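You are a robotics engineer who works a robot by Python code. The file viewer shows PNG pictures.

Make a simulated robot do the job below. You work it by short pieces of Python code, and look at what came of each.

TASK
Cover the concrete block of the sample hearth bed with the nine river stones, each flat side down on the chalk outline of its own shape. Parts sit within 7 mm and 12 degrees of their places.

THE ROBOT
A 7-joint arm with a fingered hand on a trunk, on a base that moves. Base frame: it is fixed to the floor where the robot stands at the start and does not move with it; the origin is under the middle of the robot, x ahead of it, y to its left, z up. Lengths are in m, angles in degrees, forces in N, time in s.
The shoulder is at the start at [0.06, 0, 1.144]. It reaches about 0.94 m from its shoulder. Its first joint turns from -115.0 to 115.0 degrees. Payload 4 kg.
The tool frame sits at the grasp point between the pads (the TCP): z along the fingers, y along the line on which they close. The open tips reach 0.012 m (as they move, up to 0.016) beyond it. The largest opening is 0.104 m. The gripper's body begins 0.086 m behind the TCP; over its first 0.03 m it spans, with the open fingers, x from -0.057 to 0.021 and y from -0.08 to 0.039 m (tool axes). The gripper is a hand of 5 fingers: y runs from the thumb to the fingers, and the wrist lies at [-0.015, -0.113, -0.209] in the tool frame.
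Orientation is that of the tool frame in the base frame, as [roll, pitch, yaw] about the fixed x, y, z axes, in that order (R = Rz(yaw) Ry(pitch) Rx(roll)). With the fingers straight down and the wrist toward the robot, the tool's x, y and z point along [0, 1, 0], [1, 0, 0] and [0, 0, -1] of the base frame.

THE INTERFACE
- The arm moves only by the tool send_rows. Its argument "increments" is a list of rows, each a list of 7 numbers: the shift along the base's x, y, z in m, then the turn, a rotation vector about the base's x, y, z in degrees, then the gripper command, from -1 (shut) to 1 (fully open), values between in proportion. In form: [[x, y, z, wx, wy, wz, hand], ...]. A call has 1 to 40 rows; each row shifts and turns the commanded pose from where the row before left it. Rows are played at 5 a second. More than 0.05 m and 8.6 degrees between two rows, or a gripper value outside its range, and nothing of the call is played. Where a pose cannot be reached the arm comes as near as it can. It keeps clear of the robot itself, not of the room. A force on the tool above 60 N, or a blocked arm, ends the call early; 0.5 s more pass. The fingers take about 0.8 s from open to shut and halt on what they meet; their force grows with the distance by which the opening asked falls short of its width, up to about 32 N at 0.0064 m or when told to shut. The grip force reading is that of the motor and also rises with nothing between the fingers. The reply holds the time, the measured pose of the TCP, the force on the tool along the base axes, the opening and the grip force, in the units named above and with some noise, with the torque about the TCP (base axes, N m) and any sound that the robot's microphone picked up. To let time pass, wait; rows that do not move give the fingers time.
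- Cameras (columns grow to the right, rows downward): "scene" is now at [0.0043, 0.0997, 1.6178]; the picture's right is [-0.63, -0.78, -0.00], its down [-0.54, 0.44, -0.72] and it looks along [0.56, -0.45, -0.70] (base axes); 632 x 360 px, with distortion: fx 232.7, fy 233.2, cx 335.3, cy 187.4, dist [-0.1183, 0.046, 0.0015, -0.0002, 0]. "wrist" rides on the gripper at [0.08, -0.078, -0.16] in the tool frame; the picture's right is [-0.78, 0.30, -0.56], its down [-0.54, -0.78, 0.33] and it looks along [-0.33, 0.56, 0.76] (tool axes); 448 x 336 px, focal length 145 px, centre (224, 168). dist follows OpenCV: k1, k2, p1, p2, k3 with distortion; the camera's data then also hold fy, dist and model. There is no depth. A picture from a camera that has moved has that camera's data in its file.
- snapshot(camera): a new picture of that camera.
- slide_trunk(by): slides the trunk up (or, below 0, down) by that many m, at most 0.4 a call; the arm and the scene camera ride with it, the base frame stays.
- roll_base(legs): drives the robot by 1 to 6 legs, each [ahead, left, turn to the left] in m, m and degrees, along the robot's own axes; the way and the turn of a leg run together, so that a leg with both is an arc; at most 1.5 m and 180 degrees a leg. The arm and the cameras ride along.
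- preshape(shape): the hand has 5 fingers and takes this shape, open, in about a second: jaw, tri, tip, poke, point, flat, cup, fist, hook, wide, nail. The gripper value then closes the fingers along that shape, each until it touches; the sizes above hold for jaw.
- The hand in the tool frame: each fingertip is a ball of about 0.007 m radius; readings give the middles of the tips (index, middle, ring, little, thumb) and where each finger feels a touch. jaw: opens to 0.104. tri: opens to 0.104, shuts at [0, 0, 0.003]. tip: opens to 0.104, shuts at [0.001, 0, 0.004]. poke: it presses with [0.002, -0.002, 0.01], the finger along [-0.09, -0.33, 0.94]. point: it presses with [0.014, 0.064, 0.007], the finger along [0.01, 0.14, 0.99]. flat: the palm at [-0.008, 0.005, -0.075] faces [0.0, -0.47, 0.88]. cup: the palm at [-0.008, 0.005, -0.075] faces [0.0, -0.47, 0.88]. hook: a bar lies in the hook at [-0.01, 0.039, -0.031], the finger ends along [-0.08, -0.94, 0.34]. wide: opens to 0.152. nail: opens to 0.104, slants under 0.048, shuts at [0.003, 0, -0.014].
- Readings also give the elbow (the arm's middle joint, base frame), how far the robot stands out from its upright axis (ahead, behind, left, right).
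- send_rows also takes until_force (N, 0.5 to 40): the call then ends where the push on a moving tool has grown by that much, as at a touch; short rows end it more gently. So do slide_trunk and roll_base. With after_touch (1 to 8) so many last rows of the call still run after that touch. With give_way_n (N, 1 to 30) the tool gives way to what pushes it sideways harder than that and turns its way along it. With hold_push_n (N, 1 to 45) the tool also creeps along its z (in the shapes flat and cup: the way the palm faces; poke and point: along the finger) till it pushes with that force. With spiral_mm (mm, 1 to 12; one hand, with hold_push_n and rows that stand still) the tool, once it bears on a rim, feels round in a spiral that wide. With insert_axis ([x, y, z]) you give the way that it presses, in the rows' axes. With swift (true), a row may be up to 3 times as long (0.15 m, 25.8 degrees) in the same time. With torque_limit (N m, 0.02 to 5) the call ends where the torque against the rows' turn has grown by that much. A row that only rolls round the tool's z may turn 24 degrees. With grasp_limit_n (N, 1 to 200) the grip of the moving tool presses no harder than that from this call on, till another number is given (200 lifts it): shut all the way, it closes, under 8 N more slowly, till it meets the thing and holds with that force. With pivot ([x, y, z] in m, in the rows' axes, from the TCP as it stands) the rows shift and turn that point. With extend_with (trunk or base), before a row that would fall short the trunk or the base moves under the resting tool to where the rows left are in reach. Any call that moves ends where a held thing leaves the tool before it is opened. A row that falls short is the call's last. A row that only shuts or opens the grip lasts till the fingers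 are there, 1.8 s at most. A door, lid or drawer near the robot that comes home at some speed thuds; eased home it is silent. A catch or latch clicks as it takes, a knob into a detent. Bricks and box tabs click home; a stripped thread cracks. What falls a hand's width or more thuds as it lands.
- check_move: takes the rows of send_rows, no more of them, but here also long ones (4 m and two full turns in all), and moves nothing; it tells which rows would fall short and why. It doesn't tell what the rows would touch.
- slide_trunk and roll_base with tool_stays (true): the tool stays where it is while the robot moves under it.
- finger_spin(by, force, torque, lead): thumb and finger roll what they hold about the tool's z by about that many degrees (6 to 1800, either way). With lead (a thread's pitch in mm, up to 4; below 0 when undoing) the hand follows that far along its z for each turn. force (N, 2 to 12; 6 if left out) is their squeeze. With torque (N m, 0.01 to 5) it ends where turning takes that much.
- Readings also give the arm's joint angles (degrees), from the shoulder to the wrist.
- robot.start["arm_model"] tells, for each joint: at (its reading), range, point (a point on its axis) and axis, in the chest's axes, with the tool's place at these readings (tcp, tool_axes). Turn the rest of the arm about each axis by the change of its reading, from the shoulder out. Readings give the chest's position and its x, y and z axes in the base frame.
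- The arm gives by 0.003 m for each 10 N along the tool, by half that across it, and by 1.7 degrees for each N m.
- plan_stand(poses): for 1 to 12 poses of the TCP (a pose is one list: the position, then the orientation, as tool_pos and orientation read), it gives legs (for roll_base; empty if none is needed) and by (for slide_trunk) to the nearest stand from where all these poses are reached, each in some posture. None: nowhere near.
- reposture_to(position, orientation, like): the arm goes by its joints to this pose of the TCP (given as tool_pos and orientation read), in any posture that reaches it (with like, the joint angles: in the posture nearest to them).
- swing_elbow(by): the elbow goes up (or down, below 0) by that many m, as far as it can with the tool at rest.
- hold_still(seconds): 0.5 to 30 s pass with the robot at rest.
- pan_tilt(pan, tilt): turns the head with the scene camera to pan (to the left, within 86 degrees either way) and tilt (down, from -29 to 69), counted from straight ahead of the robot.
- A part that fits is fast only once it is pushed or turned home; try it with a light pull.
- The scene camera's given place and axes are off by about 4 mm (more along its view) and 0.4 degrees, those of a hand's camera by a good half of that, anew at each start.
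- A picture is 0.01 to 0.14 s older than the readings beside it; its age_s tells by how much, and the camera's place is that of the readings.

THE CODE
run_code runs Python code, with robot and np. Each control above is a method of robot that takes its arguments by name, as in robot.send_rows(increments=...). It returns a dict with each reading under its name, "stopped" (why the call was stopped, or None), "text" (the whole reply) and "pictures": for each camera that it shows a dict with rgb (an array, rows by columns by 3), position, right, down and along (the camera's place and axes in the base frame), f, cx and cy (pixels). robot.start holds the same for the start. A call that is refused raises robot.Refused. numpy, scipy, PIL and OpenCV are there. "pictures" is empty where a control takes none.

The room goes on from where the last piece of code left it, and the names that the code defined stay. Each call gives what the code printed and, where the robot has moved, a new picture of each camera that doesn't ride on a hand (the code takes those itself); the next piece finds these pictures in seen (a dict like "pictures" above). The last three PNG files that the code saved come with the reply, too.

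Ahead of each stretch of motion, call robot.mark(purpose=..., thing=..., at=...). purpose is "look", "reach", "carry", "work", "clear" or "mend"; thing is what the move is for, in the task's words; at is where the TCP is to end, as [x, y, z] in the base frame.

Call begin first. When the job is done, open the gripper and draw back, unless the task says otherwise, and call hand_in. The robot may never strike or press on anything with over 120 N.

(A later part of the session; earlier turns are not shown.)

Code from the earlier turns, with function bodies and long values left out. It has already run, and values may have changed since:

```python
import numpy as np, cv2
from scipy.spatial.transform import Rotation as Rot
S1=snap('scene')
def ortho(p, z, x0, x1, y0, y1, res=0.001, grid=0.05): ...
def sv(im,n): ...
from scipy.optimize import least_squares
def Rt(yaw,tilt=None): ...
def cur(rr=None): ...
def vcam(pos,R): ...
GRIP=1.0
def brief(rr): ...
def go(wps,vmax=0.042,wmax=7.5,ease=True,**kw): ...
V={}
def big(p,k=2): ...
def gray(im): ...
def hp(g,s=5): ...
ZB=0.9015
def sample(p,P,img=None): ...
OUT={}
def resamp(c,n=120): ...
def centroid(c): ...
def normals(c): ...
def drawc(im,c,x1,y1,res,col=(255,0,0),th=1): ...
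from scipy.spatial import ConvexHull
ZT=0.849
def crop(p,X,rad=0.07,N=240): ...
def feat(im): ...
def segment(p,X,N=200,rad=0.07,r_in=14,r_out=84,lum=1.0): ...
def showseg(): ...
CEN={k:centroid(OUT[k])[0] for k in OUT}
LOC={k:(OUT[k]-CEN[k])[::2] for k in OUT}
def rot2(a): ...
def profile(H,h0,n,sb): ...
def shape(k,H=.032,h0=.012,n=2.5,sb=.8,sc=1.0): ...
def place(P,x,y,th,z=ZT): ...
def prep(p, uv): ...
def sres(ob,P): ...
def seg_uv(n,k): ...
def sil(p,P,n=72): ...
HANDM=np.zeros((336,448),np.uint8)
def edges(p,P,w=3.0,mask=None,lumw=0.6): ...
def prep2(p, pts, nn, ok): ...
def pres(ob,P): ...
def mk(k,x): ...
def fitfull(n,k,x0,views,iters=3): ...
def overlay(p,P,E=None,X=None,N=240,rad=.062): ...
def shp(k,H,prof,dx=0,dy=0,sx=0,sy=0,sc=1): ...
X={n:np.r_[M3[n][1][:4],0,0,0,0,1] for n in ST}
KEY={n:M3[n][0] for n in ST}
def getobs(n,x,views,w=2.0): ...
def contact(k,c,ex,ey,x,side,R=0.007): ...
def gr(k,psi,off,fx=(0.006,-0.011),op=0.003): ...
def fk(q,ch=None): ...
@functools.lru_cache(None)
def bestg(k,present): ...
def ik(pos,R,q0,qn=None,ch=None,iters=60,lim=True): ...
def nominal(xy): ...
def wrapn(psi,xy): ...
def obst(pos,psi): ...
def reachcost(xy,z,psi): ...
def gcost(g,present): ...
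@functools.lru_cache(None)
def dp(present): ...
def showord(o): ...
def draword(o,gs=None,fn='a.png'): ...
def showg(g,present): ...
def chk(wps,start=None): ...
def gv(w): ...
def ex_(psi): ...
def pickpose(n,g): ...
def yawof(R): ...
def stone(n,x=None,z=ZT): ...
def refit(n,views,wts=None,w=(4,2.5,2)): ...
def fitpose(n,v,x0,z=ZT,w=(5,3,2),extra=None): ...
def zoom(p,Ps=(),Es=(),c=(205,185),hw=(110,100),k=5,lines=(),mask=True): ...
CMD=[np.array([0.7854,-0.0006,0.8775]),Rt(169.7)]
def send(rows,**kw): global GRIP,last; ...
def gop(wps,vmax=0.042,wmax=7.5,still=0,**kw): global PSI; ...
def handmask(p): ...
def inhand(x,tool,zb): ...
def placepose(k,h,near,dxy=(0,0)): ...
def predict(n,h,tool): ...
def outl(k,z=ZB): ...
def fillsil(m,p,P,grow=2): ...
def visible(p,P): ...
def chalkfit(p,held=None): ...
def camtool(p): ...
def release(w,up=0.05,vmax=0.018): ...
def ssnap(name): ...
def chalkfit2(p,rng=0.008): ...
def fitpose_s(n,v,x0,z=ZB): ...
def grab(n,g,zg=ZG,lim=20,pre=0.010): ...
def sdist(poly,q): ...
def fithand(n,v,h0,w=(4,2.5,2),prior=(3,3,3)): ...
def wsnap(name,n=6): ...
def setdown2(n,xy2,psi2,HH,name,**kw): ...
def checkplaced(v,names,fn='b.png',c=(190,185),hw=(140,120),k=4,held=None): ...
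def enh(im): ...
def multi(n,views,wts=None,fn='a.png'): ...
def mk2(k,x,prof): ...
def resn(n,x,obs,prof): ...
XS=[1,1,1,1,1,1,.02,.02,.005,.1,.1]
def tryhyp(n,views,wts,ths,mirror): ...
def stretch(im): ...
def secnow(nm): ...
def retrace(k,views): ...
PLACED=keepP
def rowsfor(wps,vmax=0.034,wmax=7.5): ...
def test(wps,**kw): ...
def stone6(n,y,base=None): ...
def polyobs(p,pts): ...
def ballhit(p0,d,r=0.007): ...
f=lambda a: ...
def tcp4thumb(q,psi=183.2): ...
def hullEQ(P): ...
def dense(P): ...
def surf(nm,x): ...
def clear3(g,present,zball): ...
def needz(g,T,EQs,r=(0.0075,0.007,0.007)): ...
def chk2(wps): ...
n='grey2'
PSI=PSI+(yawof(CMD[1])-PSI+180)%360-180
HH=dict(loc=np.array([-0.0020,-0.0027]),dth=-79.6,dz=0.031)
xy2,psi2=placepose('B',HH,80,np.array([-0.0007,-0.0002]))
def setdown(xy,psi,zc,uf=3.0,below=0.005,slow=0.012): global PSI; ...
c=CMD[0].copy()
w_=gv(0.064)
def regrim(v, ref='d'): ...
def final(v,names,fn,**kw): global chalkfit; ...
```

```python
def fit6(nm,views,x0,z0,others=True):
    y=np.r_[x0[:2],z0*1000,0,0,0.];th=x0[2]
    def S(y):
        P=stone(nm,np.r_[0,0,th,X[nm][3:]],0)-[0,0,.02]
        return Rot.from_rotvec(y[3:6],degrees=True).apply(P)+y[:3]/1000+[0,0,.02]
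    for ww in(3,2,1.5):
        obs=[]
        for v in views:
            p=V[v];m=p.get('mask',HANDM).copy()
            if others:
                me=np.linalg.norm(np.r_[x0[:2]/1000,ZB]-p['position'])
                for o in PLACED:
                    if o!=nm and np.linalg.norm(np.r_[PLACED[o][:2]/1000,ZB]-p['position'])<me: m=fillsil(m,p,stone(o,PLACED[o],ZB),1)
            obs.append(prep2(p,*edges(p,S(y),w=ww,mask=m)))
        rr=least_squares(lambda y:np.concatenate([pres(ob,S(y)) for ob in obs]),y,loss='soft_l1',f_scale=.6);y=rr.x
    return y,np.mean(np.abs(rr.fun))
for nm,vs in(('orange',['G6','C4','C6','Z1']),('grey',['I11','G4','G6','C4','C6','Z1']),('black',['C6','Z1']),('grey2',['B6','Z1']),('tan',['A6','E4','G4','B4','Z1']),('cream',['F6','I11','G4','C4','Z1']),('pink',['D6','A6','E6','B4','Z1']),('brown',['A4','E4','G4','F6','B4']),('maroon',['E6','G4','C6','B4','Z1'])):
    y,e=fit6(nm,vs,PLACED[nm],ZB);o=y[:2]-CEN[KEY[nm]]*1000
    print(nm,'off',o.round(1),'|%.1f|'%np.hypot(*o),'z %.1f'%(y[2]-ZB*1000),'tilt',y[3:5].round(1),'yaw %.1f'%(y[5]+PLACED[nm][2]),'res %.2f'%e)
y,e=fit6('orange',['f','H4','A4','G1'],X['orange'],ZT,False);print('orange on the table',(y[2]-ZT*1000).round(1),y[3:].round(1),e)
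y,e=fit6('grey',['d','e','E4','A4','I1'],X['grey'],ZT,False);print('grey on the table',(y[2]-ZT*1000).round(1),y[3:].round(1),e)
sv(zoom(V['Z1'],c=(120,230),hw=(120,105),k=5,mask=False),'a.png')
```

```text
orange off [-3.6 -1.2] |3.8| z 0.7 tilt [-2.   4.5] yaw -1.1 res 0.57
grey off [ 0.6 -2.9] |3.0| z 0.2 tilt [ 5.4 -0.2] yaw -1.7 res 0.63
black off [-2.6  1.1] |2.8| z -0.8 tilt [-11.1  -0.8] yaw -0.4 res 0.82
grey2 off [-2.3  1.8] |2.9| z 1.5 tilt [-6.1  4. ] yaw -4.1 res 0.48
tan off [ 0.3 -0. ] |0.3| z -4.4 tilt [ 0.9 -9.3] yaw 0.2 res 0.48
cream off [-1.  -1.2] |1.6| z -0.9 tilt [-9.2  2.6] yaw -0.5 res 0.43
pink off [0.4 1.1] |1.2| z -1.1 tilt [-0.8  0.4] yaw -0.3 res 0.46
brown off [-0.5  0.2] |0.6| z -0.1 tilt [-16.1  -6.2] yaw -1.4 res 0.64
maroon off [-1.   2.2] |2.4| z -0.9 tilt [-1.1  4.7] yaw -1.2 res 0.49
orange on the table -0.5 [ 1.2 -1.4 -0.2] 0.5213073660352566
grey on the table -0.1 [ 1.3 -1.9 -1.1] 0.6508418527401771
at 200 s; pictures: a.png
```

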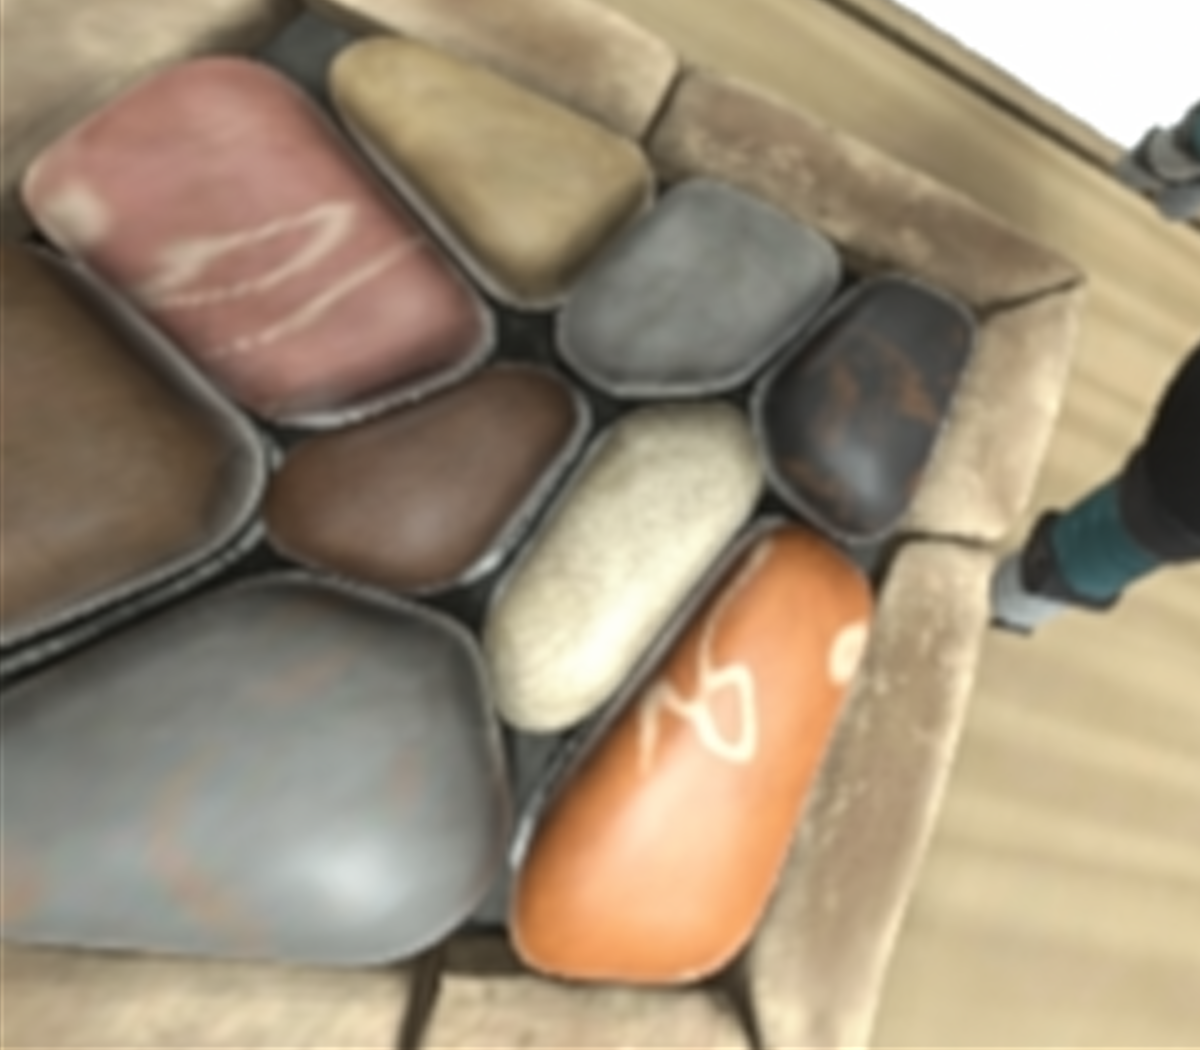

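```python
def hyp(nm,views,th,mirror=False):
    k=KEY[nm];L0=LOC[k].copy()
    if mirror: LOC[k]=(L0*[1,-1])[::-1]
    x=np.r_[PLACED[nm][:2],th,X[nm][3],0,0,0,0,1.02,X[nm][9],X[nm][10]]
    for ww in(3,2,1.5):
        obs=[]
        for v in views:
            p=V[v];m=p['mask'].copy();me=np.linalg.norm(np.r_[PLACED[nm][:2]/1000,ZB]-p['position'])
            for o in PLACED:
                if o!=nm and np.linalg.norm(np.r_[PLACED[o][:2]/1000,ZB]-p['position'])<me and (v[0] in 'ZB' or o not in('grey2','black')) and not (v in('F6','I11','G4') and o=='orange') and not(v=='F6' and o in('grey','maroon')): m=fillsil(m,p,stone(o,PLACED[o],ZB),1)
            obs.append(prep2(p,*edges(p,stone(nm,x,ZB),w=ww,mask=m)))
        f=lambda x:np.r_[np.concatenate([pres(ob,stone(nm,x,ZB)) for ob in obs]),x[4]/1.5,x[5]/1.5,x[6]/.03,x[7]/.03,(x[8]-1.01)/.004,(x[3]-42)/4,x[9]/.3,x[10]/.3]
        rr=least_squares(f,x,loss='soft_l1',f_scale=.6,x_scale=XS,max_nfev=15);x=rr.x
    LOC[k]=L0;print(nm,'mirror' if mirror else '',th,x.round(1),'mad %.2f'%np.mean(np.abs(rr.fun[:-8])))
vs=['F6','I11','G4','C4','Z1']
hyp('cream',vs,0);hyp('cream',vs,180);hyp('cream',vs,-19,True);hyp('cream',vs,161,True)
vs=['G6','C4','Z1'];hyp('orange',vs,0);hyp('orange',vs,178)
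vs=['B6','Z1'];hyp('grey2',vs,0);hyp('grey2',vs,190)
im=ortho(V['Z1'],ZB+0.018,0.60,0.82,-0.46,-0.23,0.00025,0).copy()
for k in OUT: drawc(im,OUT[k]+[0,0.0005],0.82,-0.23,0.00025,(0,255,0))
sv(im,'a.png')
```

```text
cream  0 [ 699.1 -374.1    0.5   35.1   -0.2   -2.    -0.     0.1    1.1   -0.9    0.4] mad 0.48
cream  180 [ 695.6 -376.6  172.8   39.9  -21.3   -9.8   -0.     0.     1.     1.3   -0.4] mad 0.69
cream mirror -19 [ 699.7 -375.8  -20.9   40.    -0.1    7.     0.    -0.2    1.     0.2   -3. ] mad 0.57
cream mirror 161 [ 700.9 -377.9  167.7   31.1   11.9   -5.1   -0.2    0.     1.    -1.8   -0. ] mad 0.72
orange  0 [ 657.7 -415.2   -0.6   41.1   12.9    1.9   -0.     0.3    1.     1.3    0.1] mad 0.33
orange  178 [ 658.9 -413.4  178.2   39.   -16.7    1.3    0.3   -0.     1.    -0.    -0.2] mad 0.77
grey2  0 [ 764.7 -363.6   -3.9   42.2   -0.5    0.7   -0.    -0.     1.    -2.    -1.2] mad 0.40
grey2  190 [ 765.8 -360.3  189.7   48.2    0.5    9.8    0.    -0.     1.    -0.1    0.1] mad 0.91
at 200 s; pictures: a.png
```

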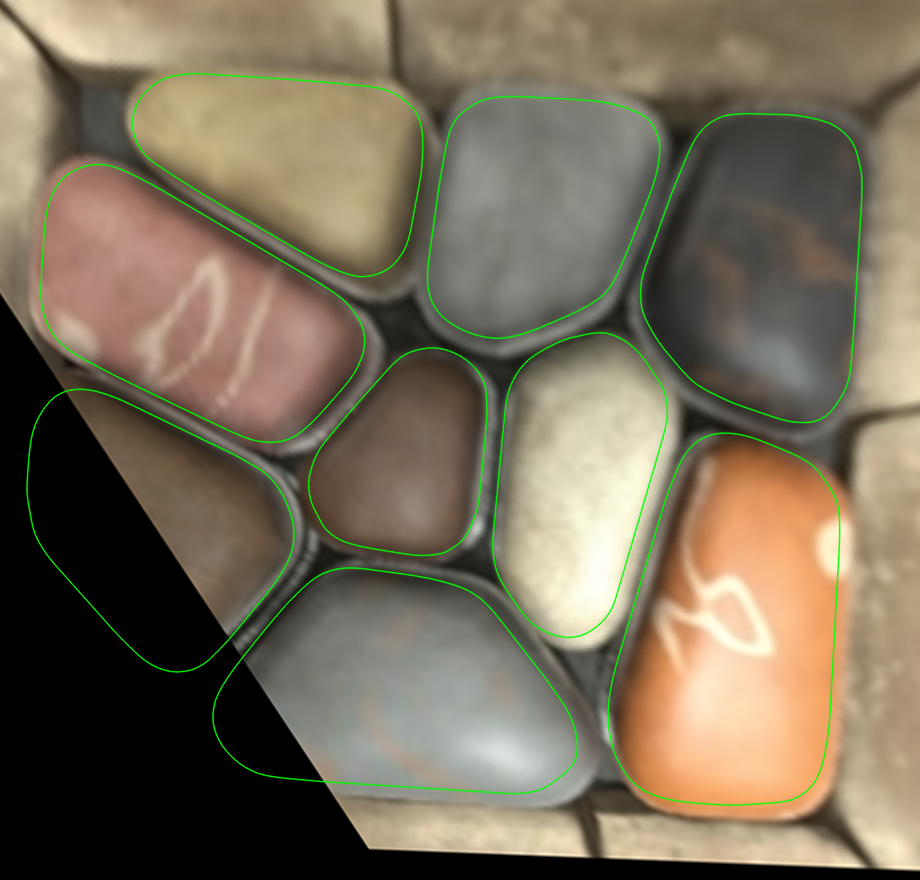

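```python
robot.mark(purpose='clear',thing='hearth bed with the nine river stones',at=[0.52,-0.70,1.06])
gop([((0.52,-0.70,1.06),70,1)],check=True)
q=ssnap('SZ')
sv(np.vstack([cv2.resize(S1['rgb'][60:260,200:560],None,fx=3,fy=3,interpolation=cv2.INTER_CUBIC),cv2.resize(q['rgb'][60:260,200:560],None,fx=3,fy=3,interpolation=cv2.INTER_CUBIC)]),'a.png')
```

```text
t 203.1 pos [0.5202, -0.6998, 1.0613] ori [-179.9, 0.4, 70.0] F [0.0, -0.7, -0.2] w 0.0964 gf 0.0 q [39.4, 18.0, -38.5, 113.2, 62.2, 46.7, -97.3] stop None
    joints allow a turn about the tool's z of [240.0, -170.0]
   meas-cmd mm [0.2 0.2 1.3] deg [-0.34  0.23 -0.  ]
at 203 s; pictures: scene, a.png
```

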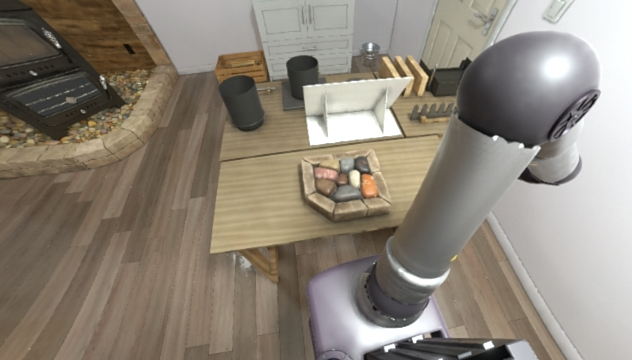

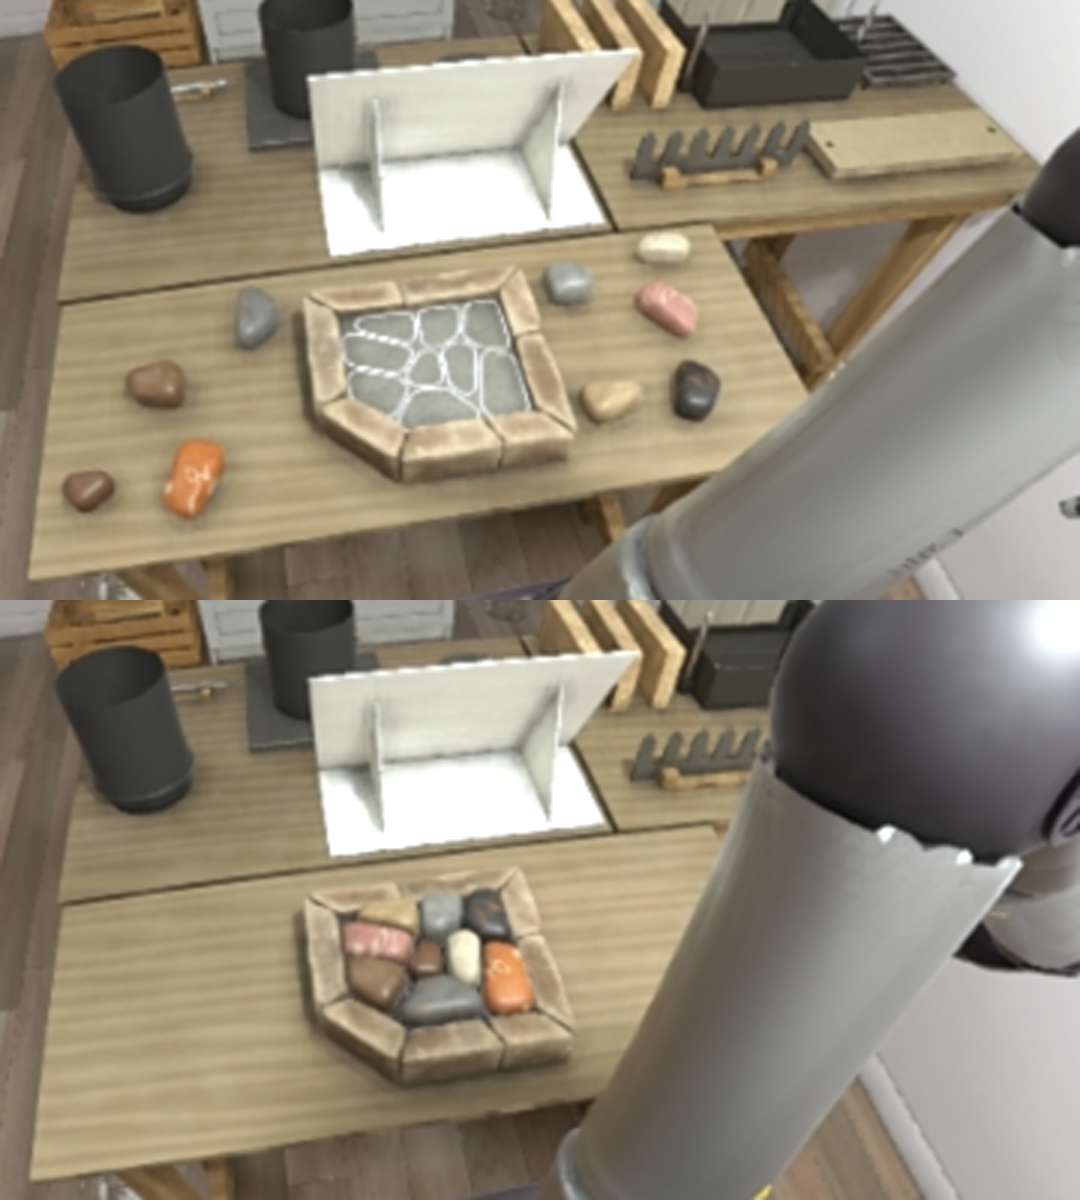

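Request:
hand_in()

```text
Handed in.
```

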